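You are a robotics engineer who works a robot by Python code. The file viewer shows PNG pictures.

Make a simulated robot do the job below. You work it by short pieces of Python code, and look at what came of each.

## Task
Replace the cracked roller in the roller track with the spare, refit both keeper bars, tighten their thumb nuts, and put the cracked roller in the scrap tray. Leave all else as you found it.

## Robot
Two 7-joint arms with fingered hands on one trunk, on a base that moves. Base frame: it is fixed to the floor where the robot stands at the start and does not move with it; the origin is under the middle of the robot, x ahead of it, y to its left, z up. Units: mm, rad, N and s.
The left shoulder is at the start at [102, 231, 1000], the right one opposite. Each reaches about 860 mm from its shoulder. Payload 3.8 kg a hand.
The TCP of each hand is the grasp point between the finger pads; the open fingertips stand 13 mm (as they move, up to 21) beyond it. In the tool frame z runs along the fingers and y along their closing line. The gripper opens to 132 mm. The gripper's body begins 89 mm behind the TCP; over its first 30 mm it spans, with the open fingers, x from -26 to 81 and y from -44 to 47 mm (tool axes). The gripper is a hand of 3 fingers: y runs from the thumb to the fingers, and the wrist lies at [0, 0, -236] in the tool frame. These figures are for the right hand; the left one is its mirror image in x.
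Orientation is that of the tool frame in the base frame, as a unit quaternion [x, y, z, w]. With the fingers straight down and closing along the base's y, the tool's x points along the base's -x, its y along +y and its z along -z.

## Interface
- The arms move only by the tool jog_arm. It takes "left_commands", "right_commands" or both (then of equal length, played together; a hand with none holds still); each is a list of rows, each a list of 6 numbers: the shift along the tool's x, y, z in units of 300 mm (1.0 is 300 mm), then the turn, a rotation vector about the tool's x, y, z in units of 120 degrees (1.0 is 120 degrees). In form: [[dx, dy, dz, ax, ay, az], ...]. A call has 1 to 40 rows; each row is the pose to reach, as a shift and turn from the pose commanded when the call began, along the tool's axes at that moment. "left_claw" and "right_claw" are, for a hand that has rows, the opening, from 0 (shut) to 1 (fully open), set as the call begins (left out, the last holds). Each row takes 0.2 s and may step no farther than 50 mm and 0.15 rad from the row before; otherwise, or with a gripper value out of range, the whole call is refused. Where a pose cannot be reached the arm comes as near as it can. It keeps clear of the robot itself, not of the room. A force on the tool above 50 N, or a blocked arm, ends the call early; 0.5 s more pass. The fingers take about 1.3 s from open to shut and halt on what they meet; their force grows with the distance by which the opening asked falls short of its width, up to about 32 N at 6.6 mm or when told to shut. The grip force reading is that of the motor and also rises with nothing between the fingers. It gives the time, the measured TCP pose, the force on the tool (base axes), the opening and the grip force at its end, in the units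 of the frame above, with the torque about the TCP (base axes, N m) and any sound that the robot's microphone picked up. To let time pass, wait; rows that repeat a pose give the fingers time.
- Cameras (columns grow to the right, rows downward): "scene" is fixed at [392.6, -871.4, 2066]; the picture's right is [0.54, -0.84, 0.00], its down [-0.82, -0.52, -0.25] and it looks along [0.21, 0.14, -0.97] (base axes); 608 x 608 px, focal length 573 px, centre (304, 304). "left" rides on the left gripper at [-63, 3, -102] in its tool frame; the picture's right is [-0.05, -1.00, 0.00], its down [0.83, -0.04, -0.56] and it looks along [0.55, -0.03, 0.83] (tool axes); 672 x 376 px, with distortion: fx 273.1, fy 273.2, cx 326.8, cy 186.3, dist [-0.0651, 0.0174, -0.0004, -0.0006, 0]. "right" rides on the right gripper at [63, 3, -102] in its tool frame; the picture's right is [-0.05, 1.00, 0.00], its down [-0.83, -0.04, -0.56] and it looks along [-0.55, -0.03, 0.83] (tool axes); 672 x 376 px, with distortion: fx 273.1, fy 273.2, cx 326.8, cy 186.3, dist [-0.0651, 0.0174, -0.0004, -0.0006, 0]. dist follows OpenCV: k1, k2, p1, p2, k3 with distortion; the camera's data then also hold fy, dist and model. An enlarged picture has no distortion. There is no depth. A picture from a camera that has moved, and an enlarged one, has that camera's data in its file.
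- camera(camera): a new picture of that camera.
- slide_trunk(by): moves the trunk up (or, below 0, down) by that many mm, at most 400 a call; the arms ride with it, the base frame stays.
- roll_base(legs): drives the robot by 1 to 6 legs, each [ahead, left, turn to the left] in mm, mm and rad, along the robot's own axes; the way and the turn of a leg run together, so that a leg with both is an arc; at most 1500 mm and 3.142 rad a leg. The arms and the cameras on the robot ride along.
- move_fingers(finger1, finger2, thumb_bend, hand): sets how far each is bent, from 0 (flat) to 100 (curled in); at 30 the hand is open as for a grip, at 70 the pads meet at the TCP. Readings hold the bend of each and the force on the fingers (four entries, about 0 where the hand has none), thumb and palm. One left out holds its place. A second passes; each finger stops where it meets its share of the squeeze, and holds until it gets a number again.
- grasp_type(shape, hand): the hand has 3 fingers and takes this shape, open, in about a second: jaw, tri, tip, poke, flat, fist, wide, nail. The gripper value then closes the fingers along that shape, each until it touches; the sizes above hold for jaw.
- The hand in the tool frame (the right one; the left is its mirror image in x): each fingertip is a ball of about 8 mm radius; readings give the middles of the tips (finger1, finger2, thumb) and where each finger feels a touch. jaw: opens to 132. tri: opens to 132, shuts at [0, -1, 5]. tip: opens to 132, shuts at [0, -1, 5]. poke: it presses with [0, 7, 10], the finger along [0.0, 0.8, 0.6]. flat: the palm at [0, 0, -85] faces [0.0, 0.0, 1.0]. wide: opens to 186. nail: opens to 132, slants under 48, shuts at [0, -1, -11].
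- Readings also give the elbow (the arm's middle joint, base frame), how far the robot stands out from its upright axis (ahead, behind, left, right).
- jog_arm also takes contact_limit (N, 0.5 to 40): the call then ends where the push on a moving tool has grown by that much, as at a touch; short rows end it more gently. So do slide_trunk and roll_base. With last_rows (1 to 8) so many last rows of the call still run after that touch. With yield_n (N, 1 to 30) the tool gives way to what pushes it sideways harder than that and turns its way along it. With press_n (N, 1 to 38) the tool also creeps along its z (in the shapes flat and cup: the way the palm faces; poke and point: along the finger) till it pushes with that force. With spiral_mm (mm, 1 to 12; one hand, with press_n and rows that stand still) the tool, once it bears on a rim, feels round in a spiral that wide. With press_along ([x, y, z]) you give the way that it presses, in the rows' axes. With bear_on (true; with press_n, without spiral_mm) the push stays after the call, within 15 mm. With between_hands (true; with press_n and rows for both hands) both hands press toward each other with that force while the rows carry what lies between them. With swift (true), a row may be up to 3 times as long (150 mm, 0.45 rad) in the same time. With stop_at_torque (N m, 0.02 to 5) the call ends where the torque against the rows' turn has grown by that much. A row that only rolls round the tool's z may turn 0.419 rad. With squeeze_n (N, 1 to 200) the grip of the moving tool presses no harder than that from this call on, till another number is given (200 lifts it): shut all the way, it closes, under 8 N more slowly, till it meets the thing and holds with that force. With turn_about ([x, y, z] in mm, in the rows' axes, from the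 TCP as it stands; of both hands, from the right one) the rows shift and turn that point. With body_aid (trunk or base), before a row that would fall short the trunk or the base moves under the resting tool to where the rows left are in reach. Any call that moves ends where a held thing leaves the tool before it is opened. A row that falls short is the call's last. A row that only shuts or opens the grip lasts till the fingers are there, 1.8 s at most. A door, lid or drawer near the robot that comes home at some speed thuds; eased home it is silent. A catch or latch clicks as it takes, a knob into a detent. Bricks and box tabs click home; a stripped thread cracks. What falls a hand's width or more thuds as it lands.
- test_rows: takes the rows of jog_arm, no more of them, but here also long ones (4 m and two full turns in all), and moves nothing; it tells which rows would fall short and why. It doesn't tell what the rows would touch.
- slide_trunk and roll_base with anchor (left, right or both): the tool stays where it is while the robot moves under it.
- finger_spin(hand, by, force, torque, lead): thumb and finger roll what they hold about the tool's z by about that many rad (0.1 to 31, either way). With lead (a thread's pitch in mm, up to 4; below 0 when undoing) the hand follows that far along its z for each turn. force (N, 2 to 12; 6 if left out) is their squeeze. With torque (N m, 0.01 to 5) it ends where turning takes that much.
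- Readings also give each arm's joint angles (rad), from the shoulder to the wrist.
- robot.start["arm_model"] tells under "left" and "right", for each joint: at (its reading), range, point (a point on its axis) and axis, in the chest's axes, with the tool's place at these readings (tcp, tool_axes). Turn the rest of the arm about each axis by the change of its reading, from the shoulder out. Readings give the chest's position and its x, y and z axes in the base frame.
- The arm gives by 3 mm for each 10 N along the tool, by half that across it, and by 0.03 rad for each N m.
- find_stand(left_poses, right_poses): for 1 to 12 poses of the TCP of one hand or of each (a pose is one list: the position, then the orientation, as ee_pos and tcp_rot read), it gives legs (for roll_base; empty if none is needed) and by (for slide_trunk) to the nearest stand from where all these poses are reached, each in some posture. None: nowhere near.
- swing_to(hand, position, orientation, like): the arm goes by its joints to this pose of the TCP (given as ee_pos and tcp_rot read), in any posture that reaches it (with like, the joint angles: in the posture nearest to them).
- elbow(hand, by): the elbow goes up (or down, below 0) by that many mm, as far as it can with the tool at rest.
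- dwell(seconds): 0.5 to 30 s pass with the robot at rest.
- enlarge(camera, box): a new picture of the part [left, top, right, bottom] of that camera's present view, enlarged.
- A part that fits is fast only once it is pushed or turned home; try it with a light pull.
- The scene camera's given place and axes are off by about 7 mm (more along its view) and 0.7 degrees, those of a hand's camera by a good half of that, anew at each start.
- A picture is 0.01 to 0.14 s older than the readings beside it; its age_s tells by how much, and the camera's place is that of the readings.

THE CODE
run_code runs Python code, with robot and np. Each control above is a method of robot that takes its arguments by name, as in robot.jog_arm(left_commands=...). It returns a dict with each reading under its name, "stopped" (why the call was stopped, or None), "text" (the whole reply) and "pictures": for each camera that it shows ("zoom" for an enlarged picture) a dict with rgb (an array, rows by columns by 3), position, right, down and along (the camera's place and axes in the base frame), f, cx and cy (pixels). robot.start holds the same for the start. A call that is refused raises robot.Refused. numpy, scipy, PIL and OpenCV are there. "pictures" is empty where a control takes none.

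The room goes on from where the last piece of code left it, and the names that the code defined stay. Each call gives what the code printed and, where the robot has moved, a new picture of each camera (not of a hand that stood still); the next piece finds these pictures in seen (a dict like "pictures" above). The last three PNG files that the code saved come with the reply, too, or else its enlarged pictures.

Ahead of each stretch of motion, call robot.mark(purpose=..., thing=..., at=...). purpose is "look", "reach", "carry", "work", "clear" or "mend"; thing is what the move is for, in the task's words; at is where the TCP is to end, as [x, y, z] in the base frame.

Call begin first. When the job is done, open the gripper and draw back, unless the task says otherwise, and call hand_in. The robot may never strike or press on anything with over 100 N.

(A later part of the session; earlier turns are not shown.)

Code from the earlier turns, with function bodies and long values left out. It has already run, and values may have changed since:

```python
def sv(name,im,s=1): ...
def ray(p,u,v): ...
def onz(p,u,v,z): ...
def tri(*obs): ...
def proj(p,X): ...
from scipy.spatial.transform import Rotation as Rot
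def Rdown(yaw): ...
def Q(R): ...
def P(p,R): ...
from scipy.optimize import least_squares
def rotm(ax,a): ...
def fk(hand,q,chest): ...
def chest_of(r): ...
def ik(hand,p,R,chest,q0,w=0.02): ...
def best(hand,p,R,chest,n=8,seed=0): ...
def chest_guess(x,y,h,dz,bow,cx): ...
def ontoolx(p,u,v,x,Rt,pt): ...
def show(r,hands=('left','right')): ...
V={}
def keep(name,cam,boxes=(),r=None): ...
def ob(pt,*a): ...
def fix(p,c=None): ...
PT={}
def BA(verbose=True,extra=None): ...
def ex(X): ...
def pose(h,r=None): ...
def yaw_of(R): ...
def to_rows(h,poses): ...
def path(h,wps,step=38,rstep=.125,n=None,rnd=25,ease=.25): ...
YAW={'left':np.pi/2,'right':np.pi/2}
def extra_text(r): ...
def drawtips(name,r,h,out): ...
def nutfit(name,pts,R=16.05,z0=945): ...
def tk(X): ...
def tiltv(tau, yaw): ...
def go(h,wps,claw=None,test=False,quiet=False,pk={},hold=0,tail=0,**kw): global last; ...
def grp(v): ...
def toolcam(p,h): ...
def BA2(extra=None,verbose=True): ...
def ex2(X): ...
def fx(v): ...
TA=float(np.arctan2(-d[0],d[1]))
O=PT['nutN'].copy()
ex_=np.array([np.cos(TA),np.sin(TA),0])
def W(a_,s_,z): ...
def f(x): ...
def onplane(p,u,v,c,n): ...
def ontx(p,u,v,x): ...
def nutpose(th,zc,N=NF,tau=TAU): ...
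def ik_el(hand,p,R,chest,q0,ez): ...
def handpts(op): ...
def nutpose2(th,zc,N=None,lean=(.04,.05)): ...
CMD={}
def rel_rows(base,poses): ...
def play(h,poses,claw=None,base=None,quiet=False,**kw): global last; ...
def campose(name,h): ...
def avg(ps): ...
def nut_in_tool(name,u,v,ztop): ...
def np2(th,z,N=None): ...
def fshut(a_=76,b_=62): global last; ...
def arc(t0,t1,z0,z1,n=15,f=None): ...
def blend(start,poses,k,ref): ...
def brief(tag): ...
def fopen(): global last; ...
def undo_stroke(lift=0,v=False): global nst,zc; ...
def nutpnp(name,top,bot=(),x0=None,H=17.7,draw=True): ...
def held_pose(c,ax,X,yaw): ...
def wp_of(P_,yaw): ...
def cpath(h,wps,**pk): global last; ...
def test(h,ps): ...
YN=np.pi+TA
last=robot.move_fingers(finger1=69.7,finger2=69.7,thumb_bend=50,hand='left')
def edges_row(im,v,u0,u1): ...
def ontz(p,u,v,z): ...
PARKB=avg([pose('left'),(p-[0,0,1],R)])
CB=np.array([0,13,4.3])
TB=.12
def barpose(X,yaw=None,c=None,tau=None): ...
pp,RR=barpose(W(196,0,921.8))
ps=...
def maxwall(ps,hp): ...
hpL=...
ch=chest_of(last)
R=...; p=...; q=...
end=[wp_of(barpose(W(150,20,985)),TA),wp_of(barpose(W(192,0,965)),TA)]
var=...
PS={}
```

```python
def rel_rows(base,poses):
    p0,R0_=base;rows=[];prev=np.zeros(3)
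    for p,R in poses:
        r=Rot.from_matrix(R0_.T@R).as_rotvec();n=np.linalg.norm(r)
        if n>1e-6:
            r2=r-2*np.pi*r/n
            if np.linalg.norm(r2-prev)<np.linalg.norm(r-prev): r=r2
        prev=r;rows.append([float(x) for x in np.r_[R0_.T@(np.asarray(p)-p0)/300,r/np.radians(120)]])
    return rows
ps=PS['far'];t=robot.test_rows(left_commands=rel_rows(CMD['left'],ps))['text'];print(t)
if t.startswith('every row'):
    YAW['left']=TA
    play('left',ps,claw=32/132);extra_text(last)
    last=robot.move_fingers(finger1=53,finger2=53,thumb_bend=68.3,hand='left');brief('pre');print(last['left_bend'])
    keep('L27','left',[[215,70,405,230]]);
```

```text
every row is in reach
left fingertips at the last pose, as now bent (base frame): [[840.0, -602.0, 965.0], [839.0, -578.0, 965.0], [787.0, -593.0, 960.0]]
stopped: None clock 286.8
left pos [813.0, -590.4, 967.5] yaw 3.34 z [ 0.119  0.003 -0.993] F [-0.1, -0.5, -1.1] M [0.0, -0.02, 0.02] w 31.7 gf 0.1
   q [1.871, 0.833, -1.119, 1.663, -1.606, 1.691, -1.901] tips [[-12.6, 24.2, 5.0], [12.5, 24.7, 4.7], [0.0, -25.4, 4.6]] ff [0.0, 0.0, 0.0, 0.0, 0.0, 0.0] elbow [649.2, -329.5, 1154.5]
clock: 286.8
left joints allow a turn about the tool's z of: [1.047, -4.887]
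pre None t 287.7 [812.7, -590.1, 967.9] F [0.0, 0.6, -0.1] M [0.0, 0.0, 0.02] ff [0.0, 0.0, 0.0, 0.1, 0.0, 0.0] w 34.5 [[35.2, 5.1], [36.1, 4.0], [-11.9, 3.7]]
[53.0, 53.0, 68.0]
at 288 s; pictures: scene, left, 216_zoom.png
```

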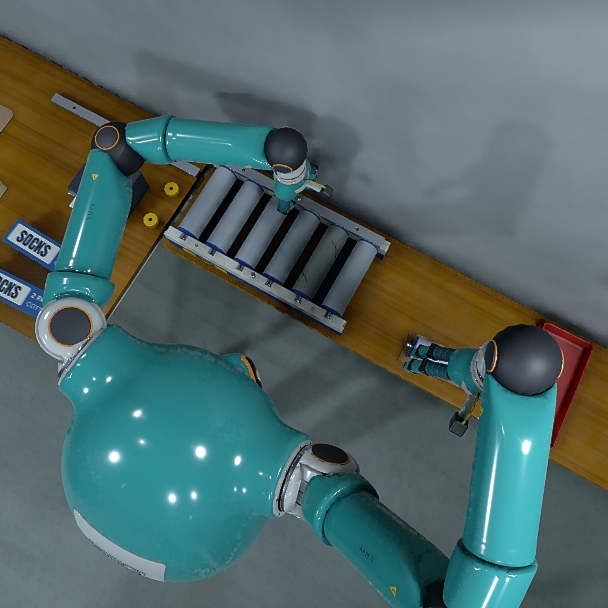

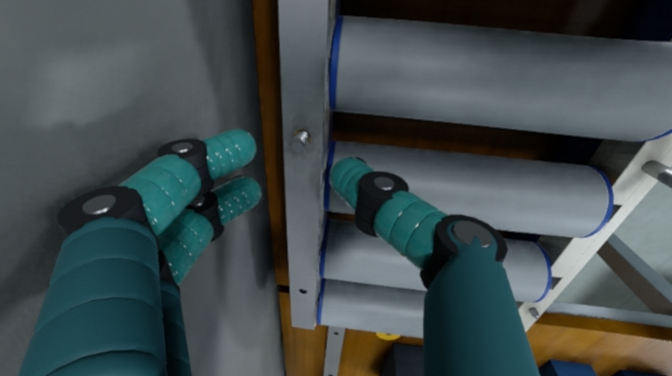

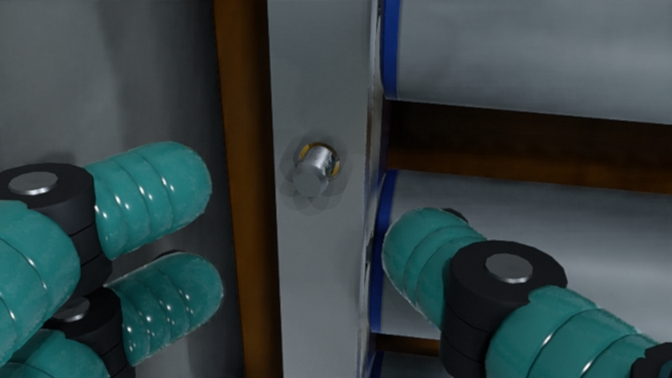

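```python
def world_from_tool(name,u,v,z,h='left',P_=None):
    p=fix(toolcam(V[name],h));tp,tR=P_ or avg([campose(name,h),(V[name]['tp'],V[name]['tR'])])
    o,d=ray(p,u,v);o=tp+tR@o;d=tR@d;return o+d*(z-o[2])/d[2]
print('hole by readings',tk(world_from_tool('L27_0',319,160,926.1)),'by cmd',tk(world_from_tool('L27_0',319,160,926.1,P_=CMD['left'])))
print('stud top',[tk(world_from_tool('L27_0',309,181,z)) for z in(936,938,940)])
print(CMD['left'][0],pose('left')[0],campose('L27','left')[0])
```

```text
hole by readings [195.5  -0.4 926.1] by cmd [194.8  -0.7 926.1]
stud top [array([195.8,   0.5, 936. ]), array([195.4,  -0.5, 938. ]), array([194.9,  -1.5, 940. ])]
[ 811.972 -591.225  967.713] [ 812.7 -590.1  967.9] [ 812.28  -591.603  967.648]
at 288 s; pictures: none, as the robot has not moved
```

```python
ps=[barpose(W(a_,-.3,z)) for a_,z in[(193,959),(194.3,952),(195,945),(195,938),(195,932),(195,927),(195,923.5),(195,921.8)]]
play('left',ps,contact_limit=5);extra_text(last)
keep('L28','left',[[200,105,390,265]])
if not last['stopped'] and max(last['left_finger forces'])<1:
    last=robot.move_fingers(finger1=63,finger2=63,thumb_bend=78,hand='left');brief('shut');print(last['left_bend'],last.get('left_touch'))
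    keep('L29','left',[[200,105,390,265]]);
```

```text
stopped: None clock 290.0
left pos [816.9, -590.8, 924.7] yaw 3.34 z [ 0.123  0.005 -0.992] F [-0.7, 0.8, 0.5] M [0.02, 0.02, -0.02] w 34.5 gf 0.0
   q [1.803, 0.817, -1.155, 1.67, -1.672, 1.625, -1.897] tips [[-11.2, 35.2, 5.1], [12.6, 36.1, 4.0], [-0.2, -11.9, 3.7]] ff [0.0, 0.0, 0.0, 0.1, 0.1, 0.0] elbow [649.9, -328.2, 1131.1]
clock: 290.0
left joints allow a turn about the tool's z of: [1.047, -4.887]
shut None t 291.0 [816.3, -591.4, 924.9] F [1.9, 0.4, 3.4] M [-0.01, -0.07, -0.01] ff [8.9, 8.9, 0.0, 0.0, 16.8, 0.1] w 20.5 [[28.8, 6.8], [29.0, 7.3], [-3.9, 1.7]]
[57.0, 57.0, 72.0] [[-11.3, 24.2, 6.6], [11.9, 24.1, 5.6], [-0.4, 2.4, 1.6]]
at 291 s; pictures: scene, left, 220_zoom.png, 223_zoom.png
```

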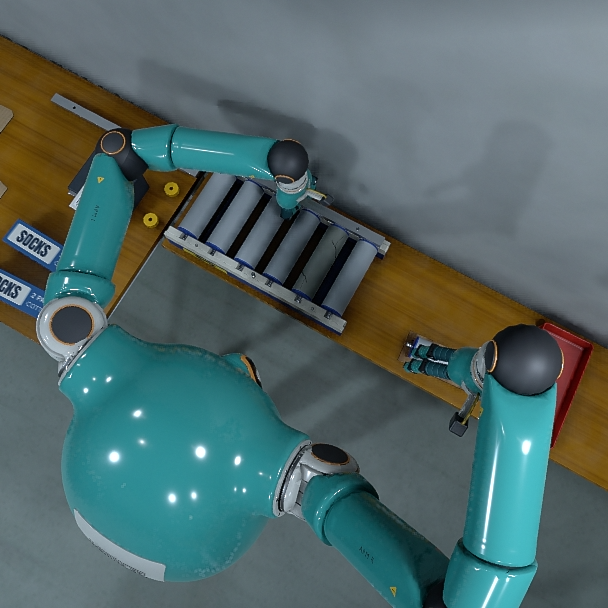

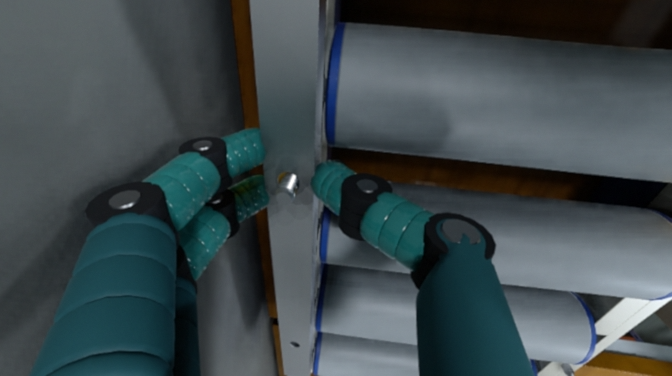

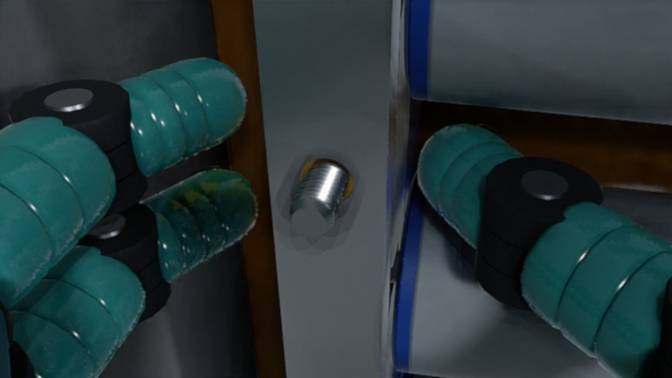

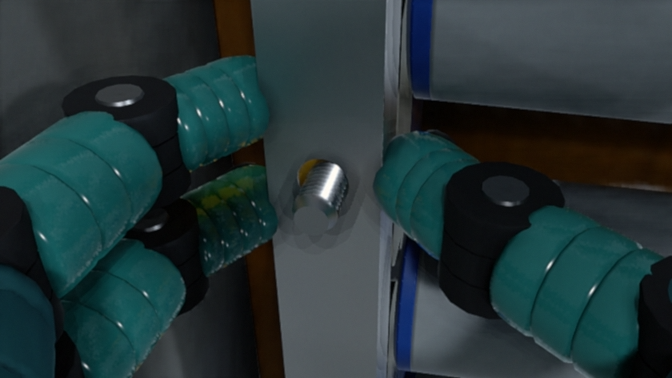

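```python
GRIPF=CMD['left'];GRIPF_m=avg([pose('left'),campose('L29','left')]);print(GRIPF[0],GRIPF_m[0])
robot.mark(purpose='carry',thing='far keeper bar',at=list(W(160,215,1000)))
p,R=CMD['left']
play('left',[(p+[0,0,z],R) for z in(2,5,9,14,19,24,29,34)],contact_limit=14);extra_text(last)
keep('L30','left',[[200,105,390,265],[240,290,380,376]]);
```

```text
[ 814.985 -591.357  924.513] [ 816.224 -592.82   925.307]
stopped: None clock 293.0
left pos [816.3, -590.1, 957.3] yaw 3.34 z [ 0.12   0.005 -0.993] F [0.0, 0.9, -2.7] M [0.02, 0.0, 0.01] w 20.5 gf 18.1
   q [1.855, 0.826, -1.126, 1.655, -1.621, 1.676, -1.906] tips [[-12.1, 29.7, 8.2], [12.1, 28.4, 8.7], [-0.3, -3.9, 1.7]] ff [8.9, 9.0, 0.1, 0.0, 17.6, 0.0] elbow [652.5, -329.6, 1145.8]
clock: 293.0
left joints allow a turn about the tool's z of: [1.047, -4.887]
at 293 s; pictures: scene, left, 227_zoom.png, 228_zoom.png
```

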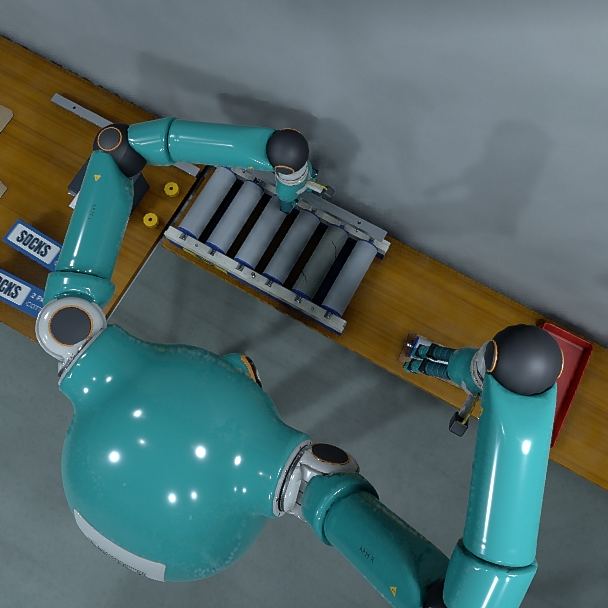

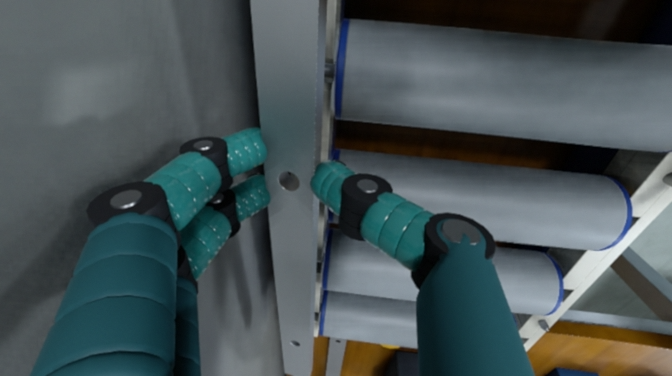

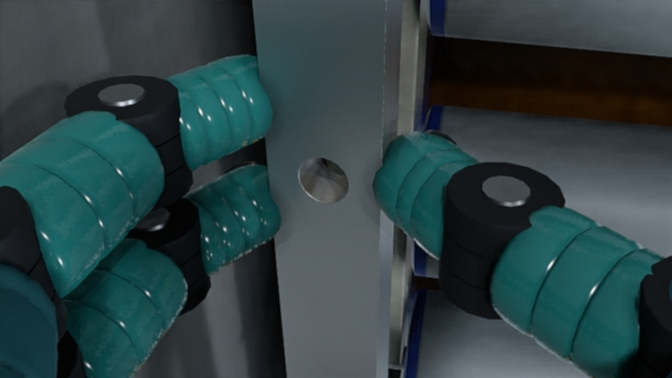

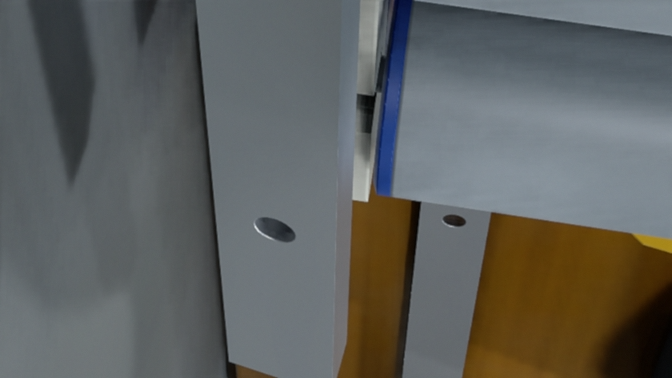

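```python
def play2(pl,pr,lclaw=None,rclaw=None,**kw):
    global last
    n=max(len(pl),len(pr));pl=pl+[pl[-1]]*(n-len(pl));pr=pr+[pr[-1]]*(n-len(pr))
    a=dict(left_commands=rel_rows(CMD['left'],pl),right_commands=rel_rows(CMD['right'],pr))
    t=robot.test_rows(**a)['text']
    if not t.startswith('every row'): print(t);return
    if lclaw is not None: a['left_claw']=float(lclaw)
    if rclaw is not None: a['right_claw']=float(rclaw)
    last=robot.jog_arm(**a,**kw)
    for h,ps in(('left',pl),('right',pr)):
        CMD[h]=ps[-1] if not last['stopped'] else pose(h)
        YAW[h]+=(yaw_of(CMD[h][1])-YAW[h]+np.pi)%(2*np.pi)-np.pi
    show(last)
keep('R30','right')
CMD['right']=avg([pose('right'),campose('R30','right'),campose('R19','right'),(V['R19']['tp'],V['R19']['tR']),campose('R6','right')]);print(CMD['right'][0])
YR=np.pi/2+TA
pl=cpath('left',[wp_of(barpose(W(180,30,968)),TA),wp_of(barpose(W(175,215,972)),TA)],n=12)
pr=cpath('right',[(W(85,-140,1040),YR),(W(98,-105,968),YR)],rnd=40)
print(len(pl),len(pr))
robot.mark(purpose='reach',thing='cracked roller',at=list(W(98,-105,968)))
play2(pl,pr,rclaw=52/132)
keep('R31','right',[[240,0,420,100],[220,190,420,300],[205,100,455,240]]);
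```

```text
[  586.998 -1014.673  1248.446]
12 15
right hand would fall short: row 9, 10, 11, 12, 13, 14, 15 (row 9: joint 2 at its end (1 is at the shoulder); short by 11.0 mm and 0.0 rad; another posture of the arm reaches the last pose; with body_aid the robot looks for a place from which the rows are in reach)
left fingertips at the last pose, as now bent (base frame): [[814.0, -388.0, 970.0], [813.0, -364.0, 970.0], [780.0, -378.0, 973.0]]
right fingertips at the last pose, as now bent (base frame): [[721.0, -627.0, 963.0], [745.0, -626.0, 963.0], [741.0, -775.0, 964.0]]
at 293 s; pictures: scene, 233_zoom.png, 234_zoom.png, 235_zoom.png
```

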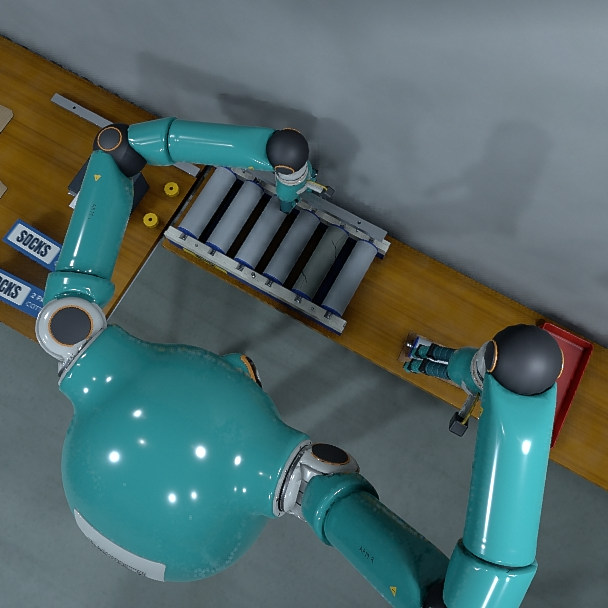

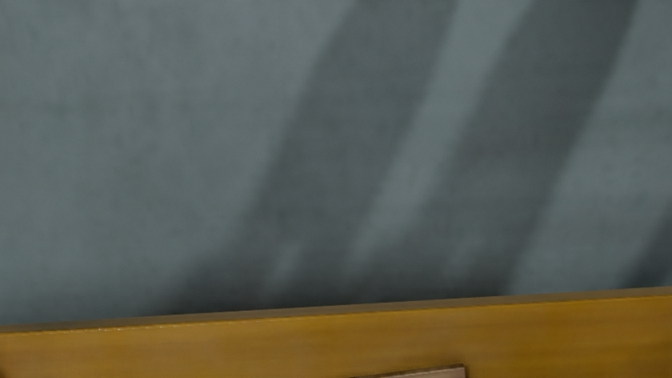

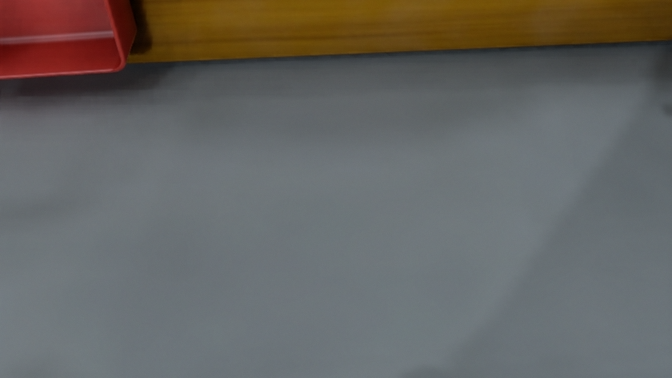

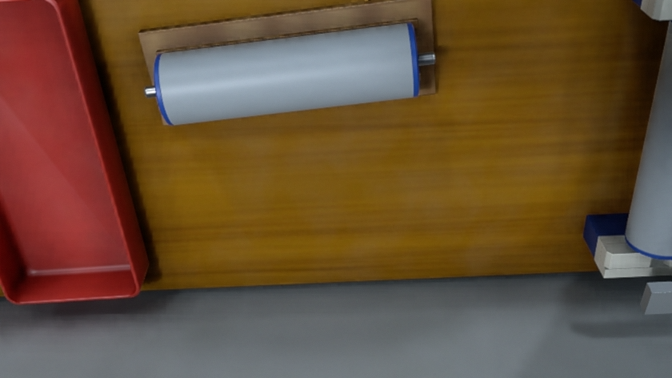

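```python
ch=chest_of(last);qr=np.array(last['right_joint angles'])
for yw,q7 in((YR,2.8),(YR+np.pi,-.3)):
    for z in(913,968):
        for ez in(1130,1200,1270):
            q,e=ik_el('right',W(98,-105,z),Rdown(yw),ch,np.array([2.0,.75,-1.3,1.8,-1.4,1.55,q7]),ez);print(round(np.degrees(yw)),z,ez,q.round(2),round(e,1),fk('right',q,ch)[2][3].round(0))
for name,w in {'down first':[(W(20,-400,1100),YR),(W(85,-200,1020),YR),(W(98,-105,968),YR)],'fwd':[(W(110,-400,1120),YR),(W(110,-200,1020),YR),(W(98,-105,968),YR)],
  'turn':[(W(90,-380,1100),YR+1.2),(W(98,-160,1010),YR+2.8),(W(98,-105,968),YR+np.pi)]}.items():
    pr=cpath('right',w,rnd=50,rstep=.14);print(name);test('right',pr)
    q=qr.copy()
    for i,(p,R) in enumerate(pr):
        q,e=ik('right',p,R,ch,q)
        if i%4==0 or i==len(pr)-1: print('  ',i,q.round(2),round(e,1),fk('right',q,ch)[2][3].round(0))
```

```text
93 913 1130 [ 1.82  0.77 -1.19  1.84 -1.55  1.63  3.03] 0.0 [ 691. -995. 1130.]
93 913 1200 [ 2.07  0.82 -1.51  1.84 -1.39  1.38  3.  ] 0.0 [ 684. -991. 1200.]
93 913 1270 [ 2.34  0.79 -1.87  1.84 -1.18  1.12  2.92] 0.0 [ 666. -965. 1270.]
93 968 1130 [ 1.81  0.74 -1.    1.81 -1.52  1.82  3.03] 0.0 [ 693. -987. 1130.]
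93 968 1200 [ 2.05  0.83 -1.32  1.82 -1.35  1.56  3.  ] 0.0 [ 683. -995. 1200.]
93 968 1270 [ 2.32  0.85 -1.68  1.82 -1.17  1.31  2.92] 0.0 [ 662. -983. 1270.]
273 913 1130 [ 1.82  0.77 -1.19  1.84 -1.55  1.63 -0.11] 0.0 [ 691. -995. 1130.]
273 913 1200 [ 2.07  0.82 -1.51  1.84 -1.38  1.38 -0.14] 0.0 [ 684. -990. 1200.]
273 913 1270 [ 2.34  0.79 -1.87  1.84 -1.18  1.12 -0.22] 0.0 [ 666. -965. 1270.]
273 968 1130 [ 1.81  0.74 -1.    1.81 -1.52  1.82 -0.11] 0.0 [ 693. -987. 1130.]
273 968 1200 [ 2.05  0.83 -1.32  1.82 -1.35  1.56 -0.14] 0.0 [ 683. -995. 1200.]
273 968 1270 [ 2.32  0.85 -1.68  1.82 -1.17  1.31 -0.22] 0.0 [ 662. -982. 1270.]
down first
16 right hand would fall short: row 11, 12, 13, 14, 15, 16 (row 11: joint 2 at its end (1 is at the shoulder); short by 5.0 mm and 0.0 rad; another posture of the arm reaches the last pose; with body_aid the robot looks for a place from which the rows are in reach)
right fingertips at the last pose, as now bent (base frame): [[721.0, -627.0, 963.0], [745.0, -626.0, 963.0], [741.0, -775.0, 964.0]]
   0 [ 0.84  2.53  0.05  1.78 -0.54  1.85  1.98] 0.0 [  337. -1124.  1366.]
   4 [ 0.6   2.47  0.06  1.94 -0.65  1.51  2.02] 0.0 [  386. -1130.  1362.]
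   8 [-0.03  2.57  0.63  1.93 -0.73  1.27  2.31] 0.0 [  488. -1084.  1360.]
   12 [-0.87  2.57  1.57  1.93 -1.18  1.37  2.76] 51.9 [  586. -1090.  1253.]
   15 [-0.93  2.57  1.57  2.   -1.25  1.23  2.82] 96.3 [  589. -1093.  1242.]
fwd
18 right hand would fall short: row 12, 13, 14, 15, 16, 17, 18 (row 12: joint 2 at its end (1 is at the shoulder); short by 8.0 mm and 0.0 rad; another posture of the arm reaches the last pose; with body_aid the robot looks for a place from which the rows are in reach)
right fingertips at the last pose, as now bent (base frame): [[721.0, -627.0, 963.0], [745.0, -626.0, 963.0], [741.0, -775.0, 964.0]]
   0 [ 0.82  2.54  0.06  1.76 -0.53  1.85  1.97] 0.0 [  340. -1121.  1369.]
   4 [ 0.44  2.56  0.16  1.7  -0.58  1.6   1.9 ] 0.0 [  407. -1100.  1380.]
   8 [-0.11  2.57  0.62  1.63 -0.72  1.42  2.09] 0.0 [  502. -1084.  1351.]
   12 [-0.85  2.57  1.57  1.78 -1.15  1.5   2.63] 22.7 [  584. -1089.  1257.]
   16 [-0.92  2.57  1.57  1.98 -1.23  1.26  2.8 ] 87.5 [  589. -1092.  1244.]
   17 [-0.93  2.57  1.57  2.   -1.25  1.23  2.82] 96.3 [  589. -1093.  1242.]
turn
28 right hand would fall short: row 19, 20, 21, 22, 23, 24, 25, 26, 27, 28 (row 19: joint 2 at its end (1 is at the shoulder); short by 7.0 mm and 0.035 rad; another posture of the arm reaches the last pose; with body_aid the robot looks for a place from which the rows are in reach)
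right fingertips at the last pose, as now bent (base frame): [[753.0, -773.0, 963.0], [729.0, -775.0, 963.0], [733.0, -625.0, 964.0]]
   0 [ 0.84  2.53  0.07  1.76 -0.54  1.87  1.94] 0.0 [  339. -1124.  1366.]
   4 [ 0.65  2.45  0.19  1.79 -0.62  1.76  1.67] 0.0 [  378. -1133.  1360.]
   8 [ 0.27  2.45  0.37  1.76 -0.7   1.55  1.16] 0.0 [  438. -1121.  1357.]
   12 [-0.03  2.54  0.56  1.72 -0.72  1.39  0.68] 0.0 [  487. -1094.  1354.]
   16 [-0.35  2.57  0.97  1.76 -0.86  1.39  0.41] 0.0 [  535. -1080.  1328.]
   20 [-0.83  2.57  1.57  1.84 -1.14  1.47  0.16] 28.0 [  583. -1088.  1260.]
   24 [-0.89  2.57  1.57  1.95 -1.2   1.31 -0.18] 73.5 [  587. -1091.  1250.]
   27 [-0.93  2.57  1.57  2.   -1.25  1.23 -0.32] 96.4 [  589. -1093.  1242.]
at 293 s; pictures: scene
```

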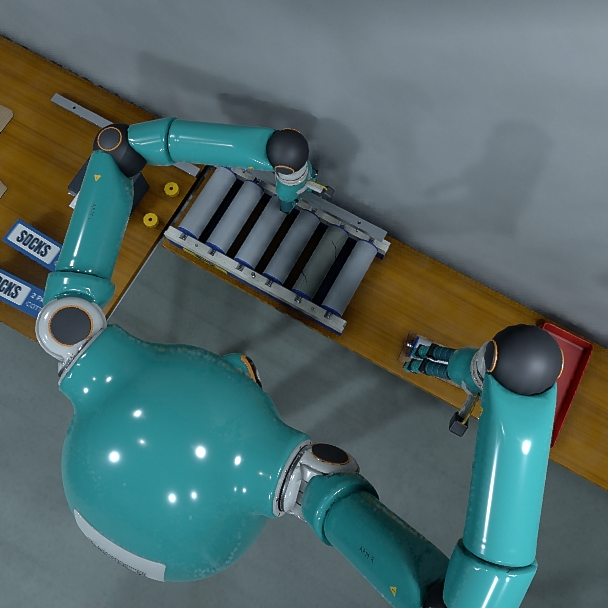

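```python
YR=1.5*np.pi+TA
tgt=W(85,-112,1020)
qt,e=ik_el('right',tgt,Rdown(YR),ch,np.array([2.05,.83,-1.32,1.82,-1.35,1.56,-.14]),1235);print(qt,e)
hpR=np.array([[sx*23,sy*82,5] for sx in(-1,1) for sy in(-1,1)]+[[85,0,-95],[0,0,-236]])
for u in np.linspace(0,1,11):
    q=qr+(qt-qr)*u;p,R,pts=fk('right',q,ch);X=p+hpR@R.T
    print(round(u,1),tk(p),R[:,2].round(2),'maxacross',((X-O)@ex_).max().round(0),'minz',X[:,2].min().round(0),'elbow',tk(pts[3]))
```

```text
[ 2.155  0.883 -1.309  1.828 -1.238  1.61  -0.141] 3.2175287833525575e-13
0.0 [ -70.  -409.4 1248.3] [ 0.  0. -1.] maxacross -47.0 minz 1243.0 elbow [-329.4 -502.8 1367.8]
0.1 [ -52.8 -438.2 1224.5] [ 0.03  0.13 -0.99] maxacross -13.0 minz 1209.0 elbow [-320.3 -546.3 1330.2]
0.2 [ -28.7 -450.7 1193.7] [ 0.03  0.24 -0.97] maxacross 28.0 minz 1170.0 elbow [-298.2 -579.4 1290.8]
0.3 [   0.3 -445.1 1160.5] [ 0.02  0.32 -0.95] maxacross 72.0 minz 1132.0 elbow [-264.4 -600.5 1253.7]
0.4 [  31.  -421.7 1129.1] [-0.02  0.37 -0.93] maxacross 113.0 minz 1101.0 elbow [-221.5 -608.3 1222.4]
0.5 [  59.3 -382.6 1102.1] [-0.07  0.39 -0.92] maxacross 144.0 minz 1078.0 elbow [-172.8 -602.5 1199.6]
0.6 [  81.3 -331.7 1080.1] [-0.11  0.37 -0.92] maxacross 164.0 minz 1063.0 elbow [-122.5 -583.4 1187.3]
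0.7 [  94.6 -274.2 1062.6] [-0.14  0.31 -0.94] maxacross 177.0 minz 1047.0 elbow [ -74.8 -551.8 1185.8]
0.8 [  98.4 -215.2 1047.9] [-0.13  0.23 -0.96] maxacross 171.0 minz 1030.0 elbow [ -33.7 -509.6 1194.5]
0.9 [  94.2 -159.9 1034.1] [-0.09  0.12 -0.99] maxacross 181.0 minz 1019.0 elbow [  -2.8 -458.8 1211.8]
1.0 [  85. -112. 1020.] [-0. -0. -1.] maxacross 170.0 minz 1015.0 elbow [  15.5 -402.  1235. ]
at 293 s; pictures: none, as the robot has not moved
```

```python
robot.mark(purpose='carry',thing='far keeper bar',at=list(pl[-1][0]))
play('left',pl)
robot.mark(purpose='reach',thing='cracked roller',at=list(W(98,-105,962)))
last=robot.swing_to(hand='right',position=[float(x) for x in tgt],orientation=Q(Rdown(YR)),like=[float(x) for x in qt]);show(last,('right',));extra_text(last)
YAW['right']=YR
keep('R32','right',[[120,0,340,124],[340,0,560,124],[220,170,440,294]]);
```

```text
stopped: None clock 295.8
left pos [784.1, -377.3, 975.4] yaw 3.34 z [ 0.121  0.004 -0.993] F [0.6, 0.1, -2.4] M [-0.01, 0.06, 0.01] w 20.2 gf 17.7
   q [1.672, 1.408, -1.011, 1.855, -1.494, 1.623, -2.278] tips [[-12.1, 29.7, 8.2], [12.1, 28.4, 8.7], [-0.3, -3.9, 1.7]] ff [8.9, 9.0, 0.0, 0.0, 17.6, 0.0] elbow [532.6, -185.7, 1166.0]
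stopped: None clock 301.1
right pos [725.2, -707.9, 1020.9] yaw -86.79 z [ 0.    -0.002 -1.   ] F [-0.5, -0.9, -0.8] M [-0.02, 0.06, -0.02] w 132.0 gf 0.0
   q [2.143, 0.878, -1.264, 1.826, -1.248, 1.648, -0.129] tips [[12.2, 73.8, 5.3], [-12.8, 73.3, 6.2], [-0.2, -75.1, 4.1]] ff [0.0, 0.0, 0.0, 0.0, 0.0, 0.0] elbow [673.8, -1002.9, 1223.5]
clock: 301.1
at 301 s; pictures: scene, right, left, 244_zoom.png, 245_zoom.png, 246_zoom.png
```

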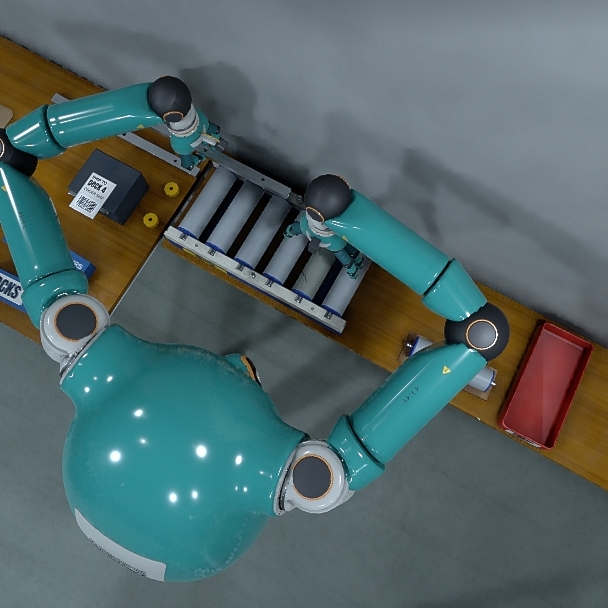

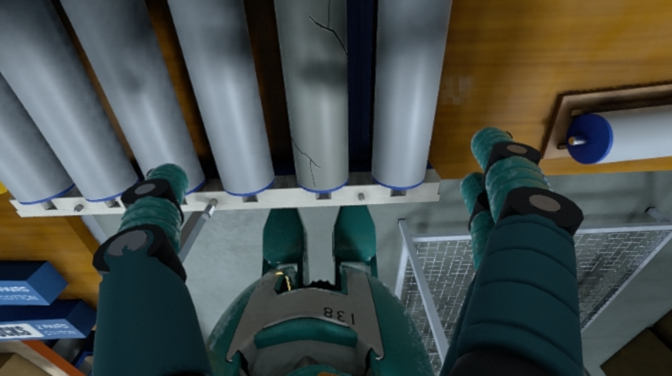

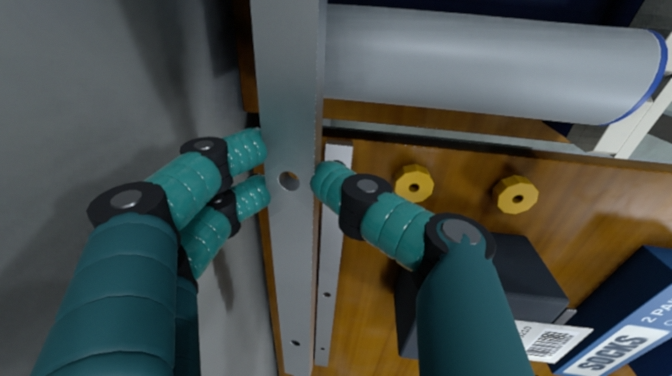

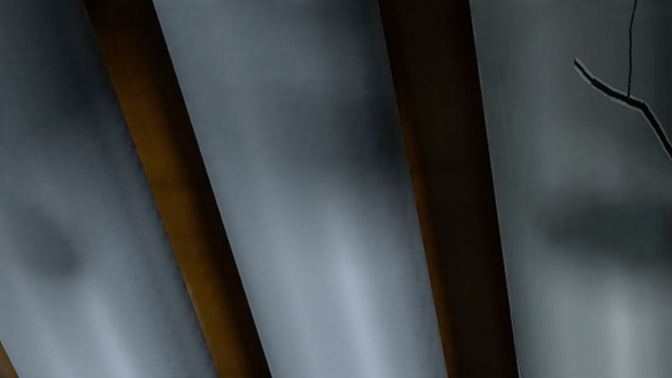

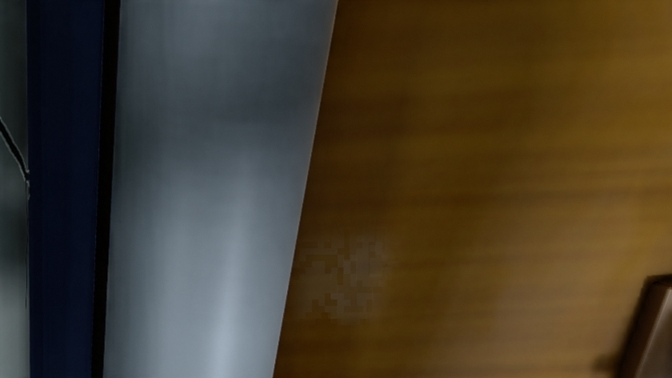

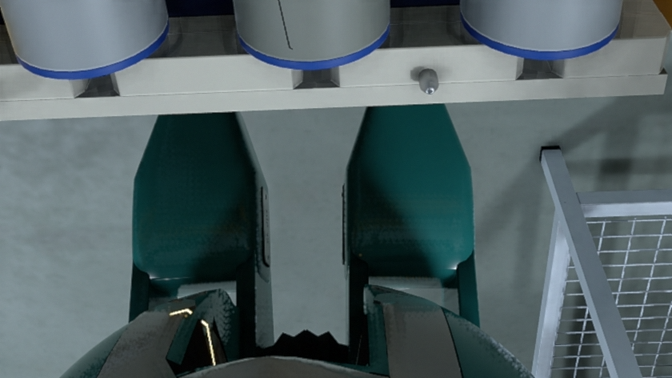

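```python
keep('R33','right',[[280,165,392,228],[170,170,282,233],[530,75,672,175]]);
```

```text
at 301 s; pictures: 249_zoom.png, 250_zoom.png, 251_zoom.png
```

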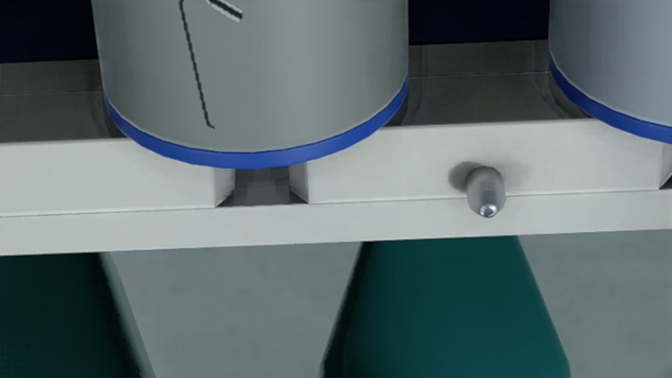

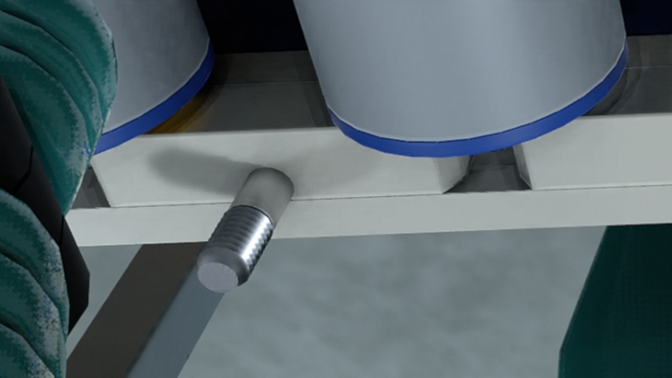

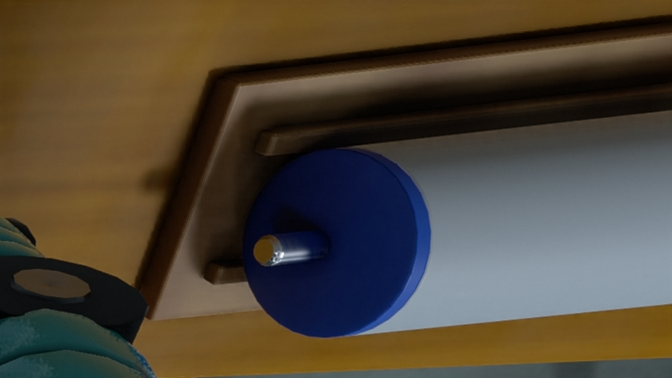

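```python
keep('S33','scene',[[255,255,355,340],[160,210,260,300]]);
```

```text
at 301 s; pictures: 253_zoom.png, 254_zoom.png
```

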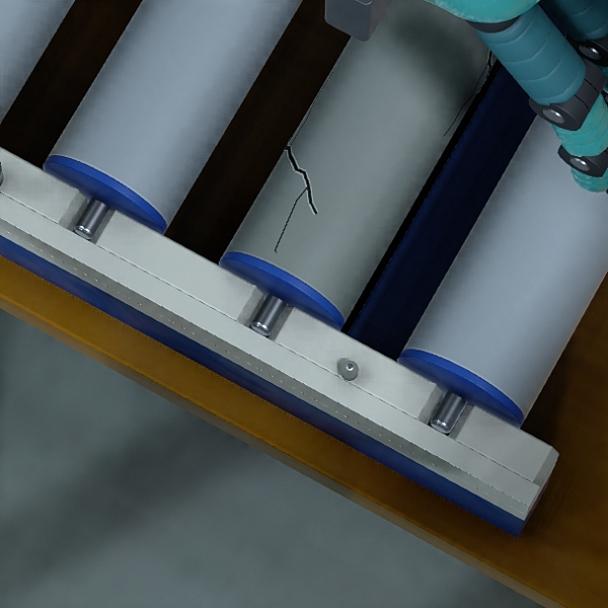

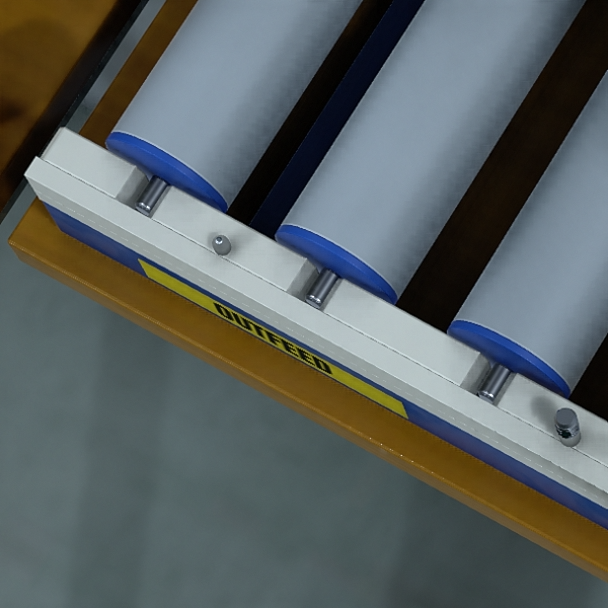

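```python
ob('studN',('R33_1',217,276),('S33_1',566.5,417),('L22_0',326,222));ob('tipNR',('R33_0',488.5,210),('S33_0',349,367.5))
ob('bd1',('R33_2',238,84));ob('spL',('R33_2',264,251))
ob('slA',('R33_0',216,206),('S33_0',240,324));ob('slB',('R33_0',309,203),('S33_0',274,342))
ob('studF',('L27_0',309,181),('L28_0',310,221))
def ex3(X): return np.r_[ex2(X),(X['studN']-X['nutN'])[:2]/.3,(X['studF']-X['nutF'])[:2]/.3,(X['studF']-X['studN'])[2]/.3,(X['tipNR']-X['pNR'])[:2]/.5,(X['slA'][2]-X['slB'][2])/.3]
BA2(ex3)
d=(PT['pNL']-PT['pNR'])+(PT['pFL']-PT['pFR']);print(np.arctan2(-d[0],d[1]))
for n in PT: print(n,tk(PT[n]))
p=fx('R33_0')
print('inner edge',tk(onz(p,5,143,916)),tk(onz(p,590,119,916)),'wall',tk(onz(p,5,216,916)),tk(onz(p,660,190,916)),'outer',tk(onz(p,5,255,916)),tk(onz(p,660,229,916)))
print('slot',tk(onz(p,235,185,911)),tk(onz(p,289,183,911)))
p=fx('S33_0');print('pin end',tk(onz(p,259,330,906)),tk(onz(p,85,235,906)),tk(onz(p,440,427,906)),'wall',tk(onz(p,257,333,916)))
```

```text
left [ 3.376 -3.091  4.444] [-0.235 -0.433  0.284]
right [-0.058 -0.216 -2.296] [ 0.043 -0.16  -0.135]
scene [-2.514  2.723  4.954] [-0.366  0.388 -0.122]
rb 8.268313350535959
{'L2': [-0.3, -0.1, 0.5], 'L22': [-0.3, -0.5, 0.0], 'L27': [-0.3, 0.4, 0.0], 'L28': [-0.2, 1.2, -0.1], 'L3': [0.2, 0.6, 0.3], 'L4': [0.0, 0.2, 0.0], 'L6': [0.5, -0.4, -0.4], 'L9': [-0.2, 0.1, 0.0], 'R0': [-0.2, 0.1, -0.1], 'R1': [-0.1, 0.2, 0.2], 'R2': [-0.4, -0.2, -0.3], 'R33': [1.1, -0.4, 0.4]}
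barFLi [ 806.6 -392.6  926.2] [0.6 0.9 0.8]
barFLo [ 828.3 -390.7  926. ] [0.6 0.9 0.8]
barFRi [ 830.2 -791.3  925.7] [0.5 0.6 0.8]
barFRo [ 851.3 -789.7  926.3] [0.5 0.6 0.8]
barNRi [ 655.8 -800.3  926.1] [0.4 0.4 0.7]
barNRo [ 633.8 -802.   926.1] [0.4 0.4 0.7]
bd1 [ 724.  -936.5  867.8] [0.5 0.5 0.9]
bd2 [ 655.1 -945.5  867.8] [0.5 0.5 0.9]
bd3 [  680.2 -1142.5   867.7] [0.7 0.7 0.9]
bd4 [  748.1 -1134.2   867.8] [0.8 0.8 0.9]
nutF [ 829.  -590.7  944. ] [0.4 0.4 0.7]
nutN [ 633.7 -601.4  944. ] [0.3 0.3 0.7]
pFL [ 821.  -451.2  926.2] [0.5 0.5 0.7]
pFR [ 836.9 -730.5  926.2] [0.5 0.4 0.7]
pNL [ 626.4 -461.4  926.1] [0.4 0.5 0.7]
pNR [ 641.3 -741.3  926.1] [0.3 0.4 0.7]
slA [ 635.8 -699.6  916. ] [0.5 0.5 0.8]
slB [ 636.6 -713.9  916. ] [0.4 0.4 0.8]
spL [ 688.4 -943.4  892.3] [0.5 0.5 0.8]
studF [ 828.9 -591.2  939.1] [0.4 0.4 0.8]
studN [ 633.8 -601.6  939.4] [0.3 0.3 0.7]
tipNR [ 641.2 -741.2  923.9] [0.4 0.4 0.8]
[('spL', 'R1_1', array([ 0.2, -1.5])), ('barFLo', 'Za', array([ 1.3, -0.1]))] 59.42763609816072
0.055102652295118286
barNRi [  10.9 -200.   926.1]
barNRo [ -11.1 -200.5  926.1]
bd1 [  71.4 -339.8  867.8]
bd2 [   2.1 -345.   867.8]
bd3 [  16.1 -543.   867.7]
bd4 [  84.4 -538.5  867.8]
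nutF [195.6  -0.5 944. ]
nutN [  0.   -0.2 944. ]
pFL [195.4 139.3 926.2]
pFR [ 195.7 -140.5  926.2]
pNL [  0.5 140.  926.1]
pNR [  -0.3 -140.3  926.1]
spL [  35.5 -344.7  892.3]
barFLi [184.3 198.6 926.2]
barFLo [206.1 199.3 926. ]
barFRi [ 185.6 -200.8  925.7]
barFRo [ 206.7 -200.4  926.3]
slA [ -3.4 -98.4 916. ]
slB [  -3.4 -112.7  916. ]
studF [195.4  -0.9 939.1]
studN [  0.1  -0.4 939.4]
tipNR [  -0.3 -140.2  923.9]
inner edge [ 10.4 -66.3 916. ] [  10.3 -156.4  916. ] wall [ -3.6 -64.3 916. ] [  -3.7 -168.1  916. ] outer [-11.5 -63.1 916. ] [ -11.4 -168.7  916. ]
slot [  -3.  -100.9  911. ] [  -3.  -109.6  911. ]
pin end [   0.1 -104.7  906. ] [  0.3 -35.9 906. ] [   0.5 -175.1  906. ] wall [  -3.3 -106.   916. ]
at 301 s; pictures: none, as the robot has not moved
```

```python
CMD['right']=avg([pose('right'),campose('R32','right'),(tgt,Rdown(YR))]);print(CMD['right'][0],tgt)
RC=W(97.8,-105.6,913.5)
ps=cpath('right',[(RC+[0,0,32],YR)],step=16)
play('right',ps,claw=52/132)
keep('R34','right',[[200,100,450,240]])
def roller_in_tool(name,rows,h='right',zc=None,Rr=24.1):
    pass
sv('t.png',V['R34']['rgb'],2)
```

```text
[ 724.729 -707.876 1020.695] [ 724.814 -708.291 1020.   ]
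stopped: None clock 302.8
right pos [736.9, -700.9, 944.4] yaw -86.79 z [-0.002 -0.    -1.   ] F [-0.3, 0.1, -0.4] M [0.02, 0.0, -0.01] w 57.5 gf 2.0
   q [2.005, 0.826, -1.342, 1.833, -1.398, 1.532, -0.133] tips [[12.1, 34.7, 5.2], [-11.3, 34.6, 6.8], [0.4, -39.6, 4.2]] ff [0.0, 0.0, 0.0, 0.1, 0.0, 0.0] elbow [687.6, -995.3, 1188.1]
at 303 s; pictures: scene, right, t.png
```

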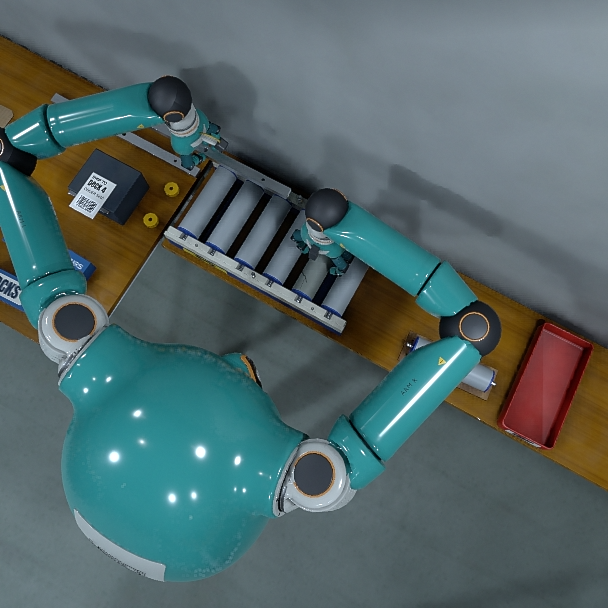

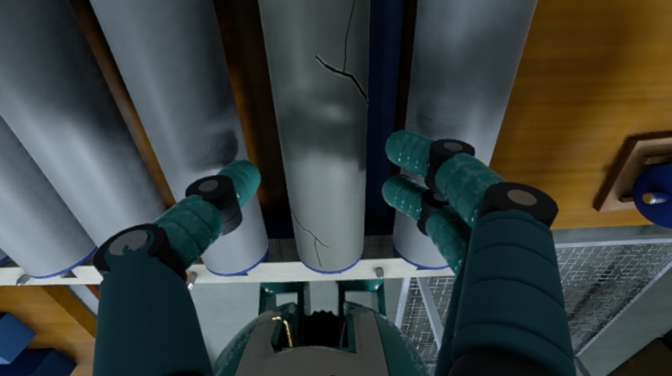

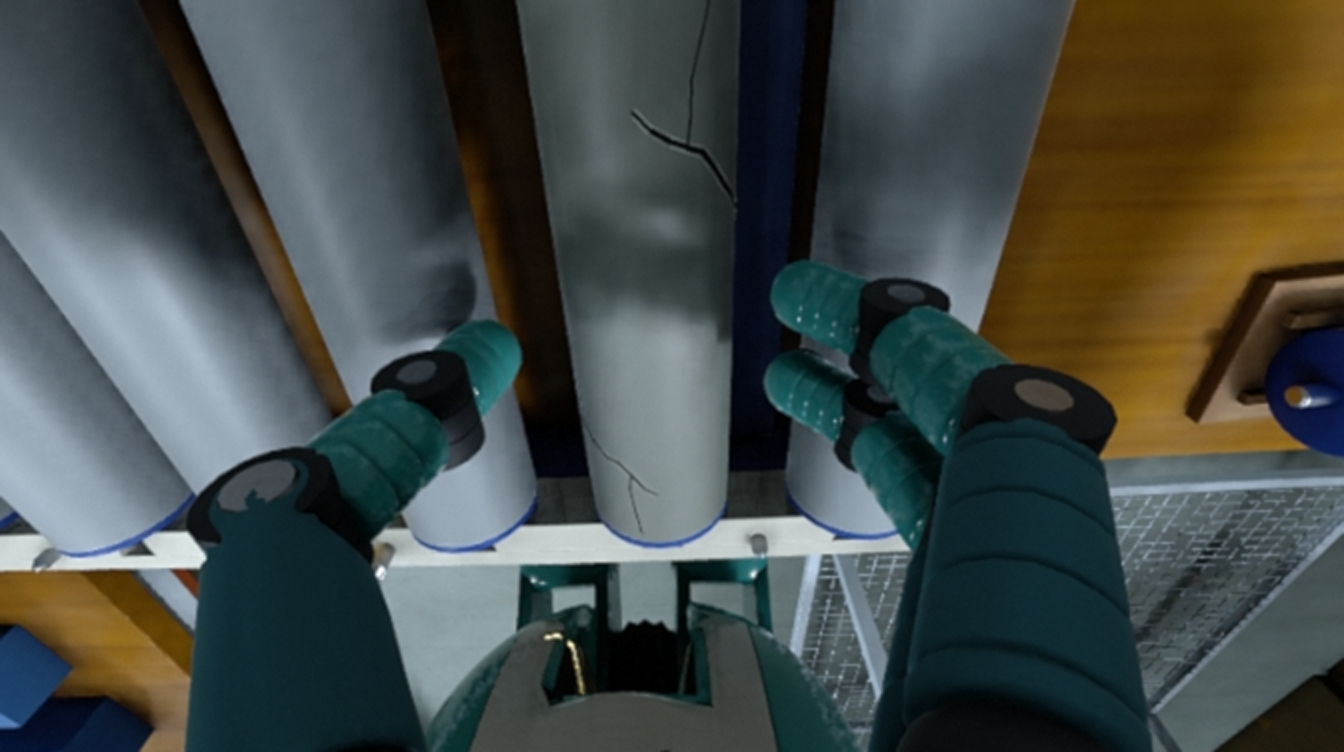

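```python
def cyl_fit(name,pts,h='right',x0=(0,0,30,0),Rr=24.1,free_pitch=True):
    """roller roughly along tool x; returns y,z at x=0 and slopes"""
    p=fix(toolcam(V[name],h))
    def f(x):
        ax=np.array([1,x[1],x[3]]);ax/=np.linalg.norm(ax);c=np.array([0,x[0],x[2]]);res=[]
        for u,v in pts:
            o,d=ray(p,u,v);n=np.cross(d,ax);n/=np.linalg.norm(n);res.append(abs((c-o)@n)-Rr)
        return res
    s=least_squares(f,x0);return s.x,np.abs(s.fun).max()
def sil_pts(name,h,c,ax,xs,Rr=24.1,win=5,sides=(-1,1)):
    p=fix(toolcam(V[name],h));im=V[name]['rgb'];ax=np.array(ax,float);ax/=np.linalg.norm(ax);out=[]
    for sgn in sides:
        for x in xs:
            C=np.array(c,float)+ax*x;w=C-p['position'];w-=ax*(w@ax);D=np.linalg.norm(w);w/=D;e=np.cross(ax,w)
            X=C+Rr*(-w*Rr/D+sgn*e*np.sqrt(1-(Rr/D)**2));u,v=proj(p,X)
            if win<u<im.shape[1]-win and 3<v<im.shape[0]-3: out.append((edges_row(im,int(v),int(u)-win,int(u)+win+1),int(v)+.5))
    return out
pts=sil_pts('R34','right',[0,0,38.6],[1,0,0],[60,50,40,30,20,10,0,-10,-20,-40],win=6)
print(np.round(pts,1).tolist());print(cyl_fit('R34',pts,x0=(0,0,38,0)))
drawtips('R34_0',last,'right','t.png')
print(campose('R34','right')[0],CMD['right'][0])
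p=fix(toolcam(V['R34'],'right'));print('cap top',ontz(p,329,273,38.6-24.1))
```

```text
[[370.0, 20.5], [369.5, 44.5], [369.1, 67.5], [368.3, 88.5], [368.3, 108.5], [367.5, 127.5], [366.6, 144.5], [366.2, 160.5], [366.1, 174.5], [365.2, 201.5], [261.7, 26.5], [265.6, 50.5], [269.0, 73.5], [272.3, 94.5], [275.4, 114.5], [278.1, 132.5], [280.7, 149.5], [283.3, 164.5], [285.7, 179.5], [289.8, 206.5]]
(array([-1.342, -0.   , 37.663, -0.   ]), np.float64(0.21032581672945128))
[ 736.699 -699.973  945.163] [ 737.235 -701.184  945.5  ]
cap top [-82.02   -2.318  14.5  ]
at 303 s; pictures: t.png
```

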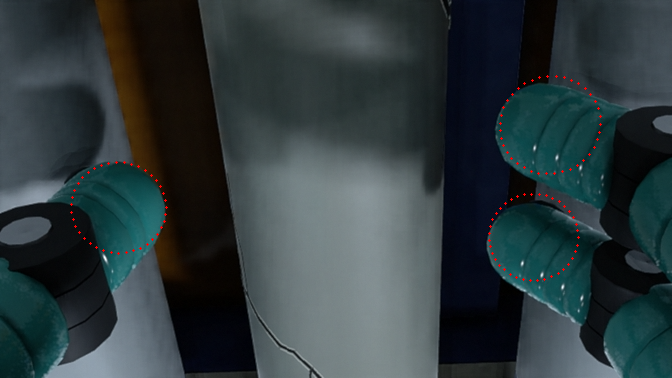

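```python
print(last['right_bend'])
p,R=CMD['right']
play('right',[(p+R@np.array([0,0,z]),R) for z in(4,8,11)],claw=47/132);print(last['right_bend'])
keep('R35','right',[[200,100,450,240]]);drawtips('R35_0',last,'right','t.png')
pts=sil_pts('R35','right',[0,-1.3,26.7],[1,0,0],[60,50,40,30,20,10,0,-10,-20,-40],win=5);print(cyl_fit('R35',pts,x0=(0,0,27,0)))
```

```text
[54.0, 54.0, 52.0]
stopped: None clock 303.8
right pos [737.1, -702.3, 934.7] yaw -86.79 z [ 0.  0. -1.] F [-0.3, 0.8, 0.6] M [0.01, 0.01, -0.02] w 46.4 gf 0.0
   q [1.988, 0.822, -1.353, 1.836, -1.419, 1.518, -0.129] tips [[11.8, 30.6, 4.6], [-11.3, 31.1, 4.4], [0.2, -31.7, 4.2]] ff [0.0, 0.0, 0.1, 0.0, 0.1, 0.1] elbow [683.3, -994.8, 1184.3]
[56.0, 56.0, 56.0]
(array([-1.767,  0.002, 26.223,  0.024]), np.float64(2.2126125642531314))
at 304 s; pictures: scene, right, t.png
```

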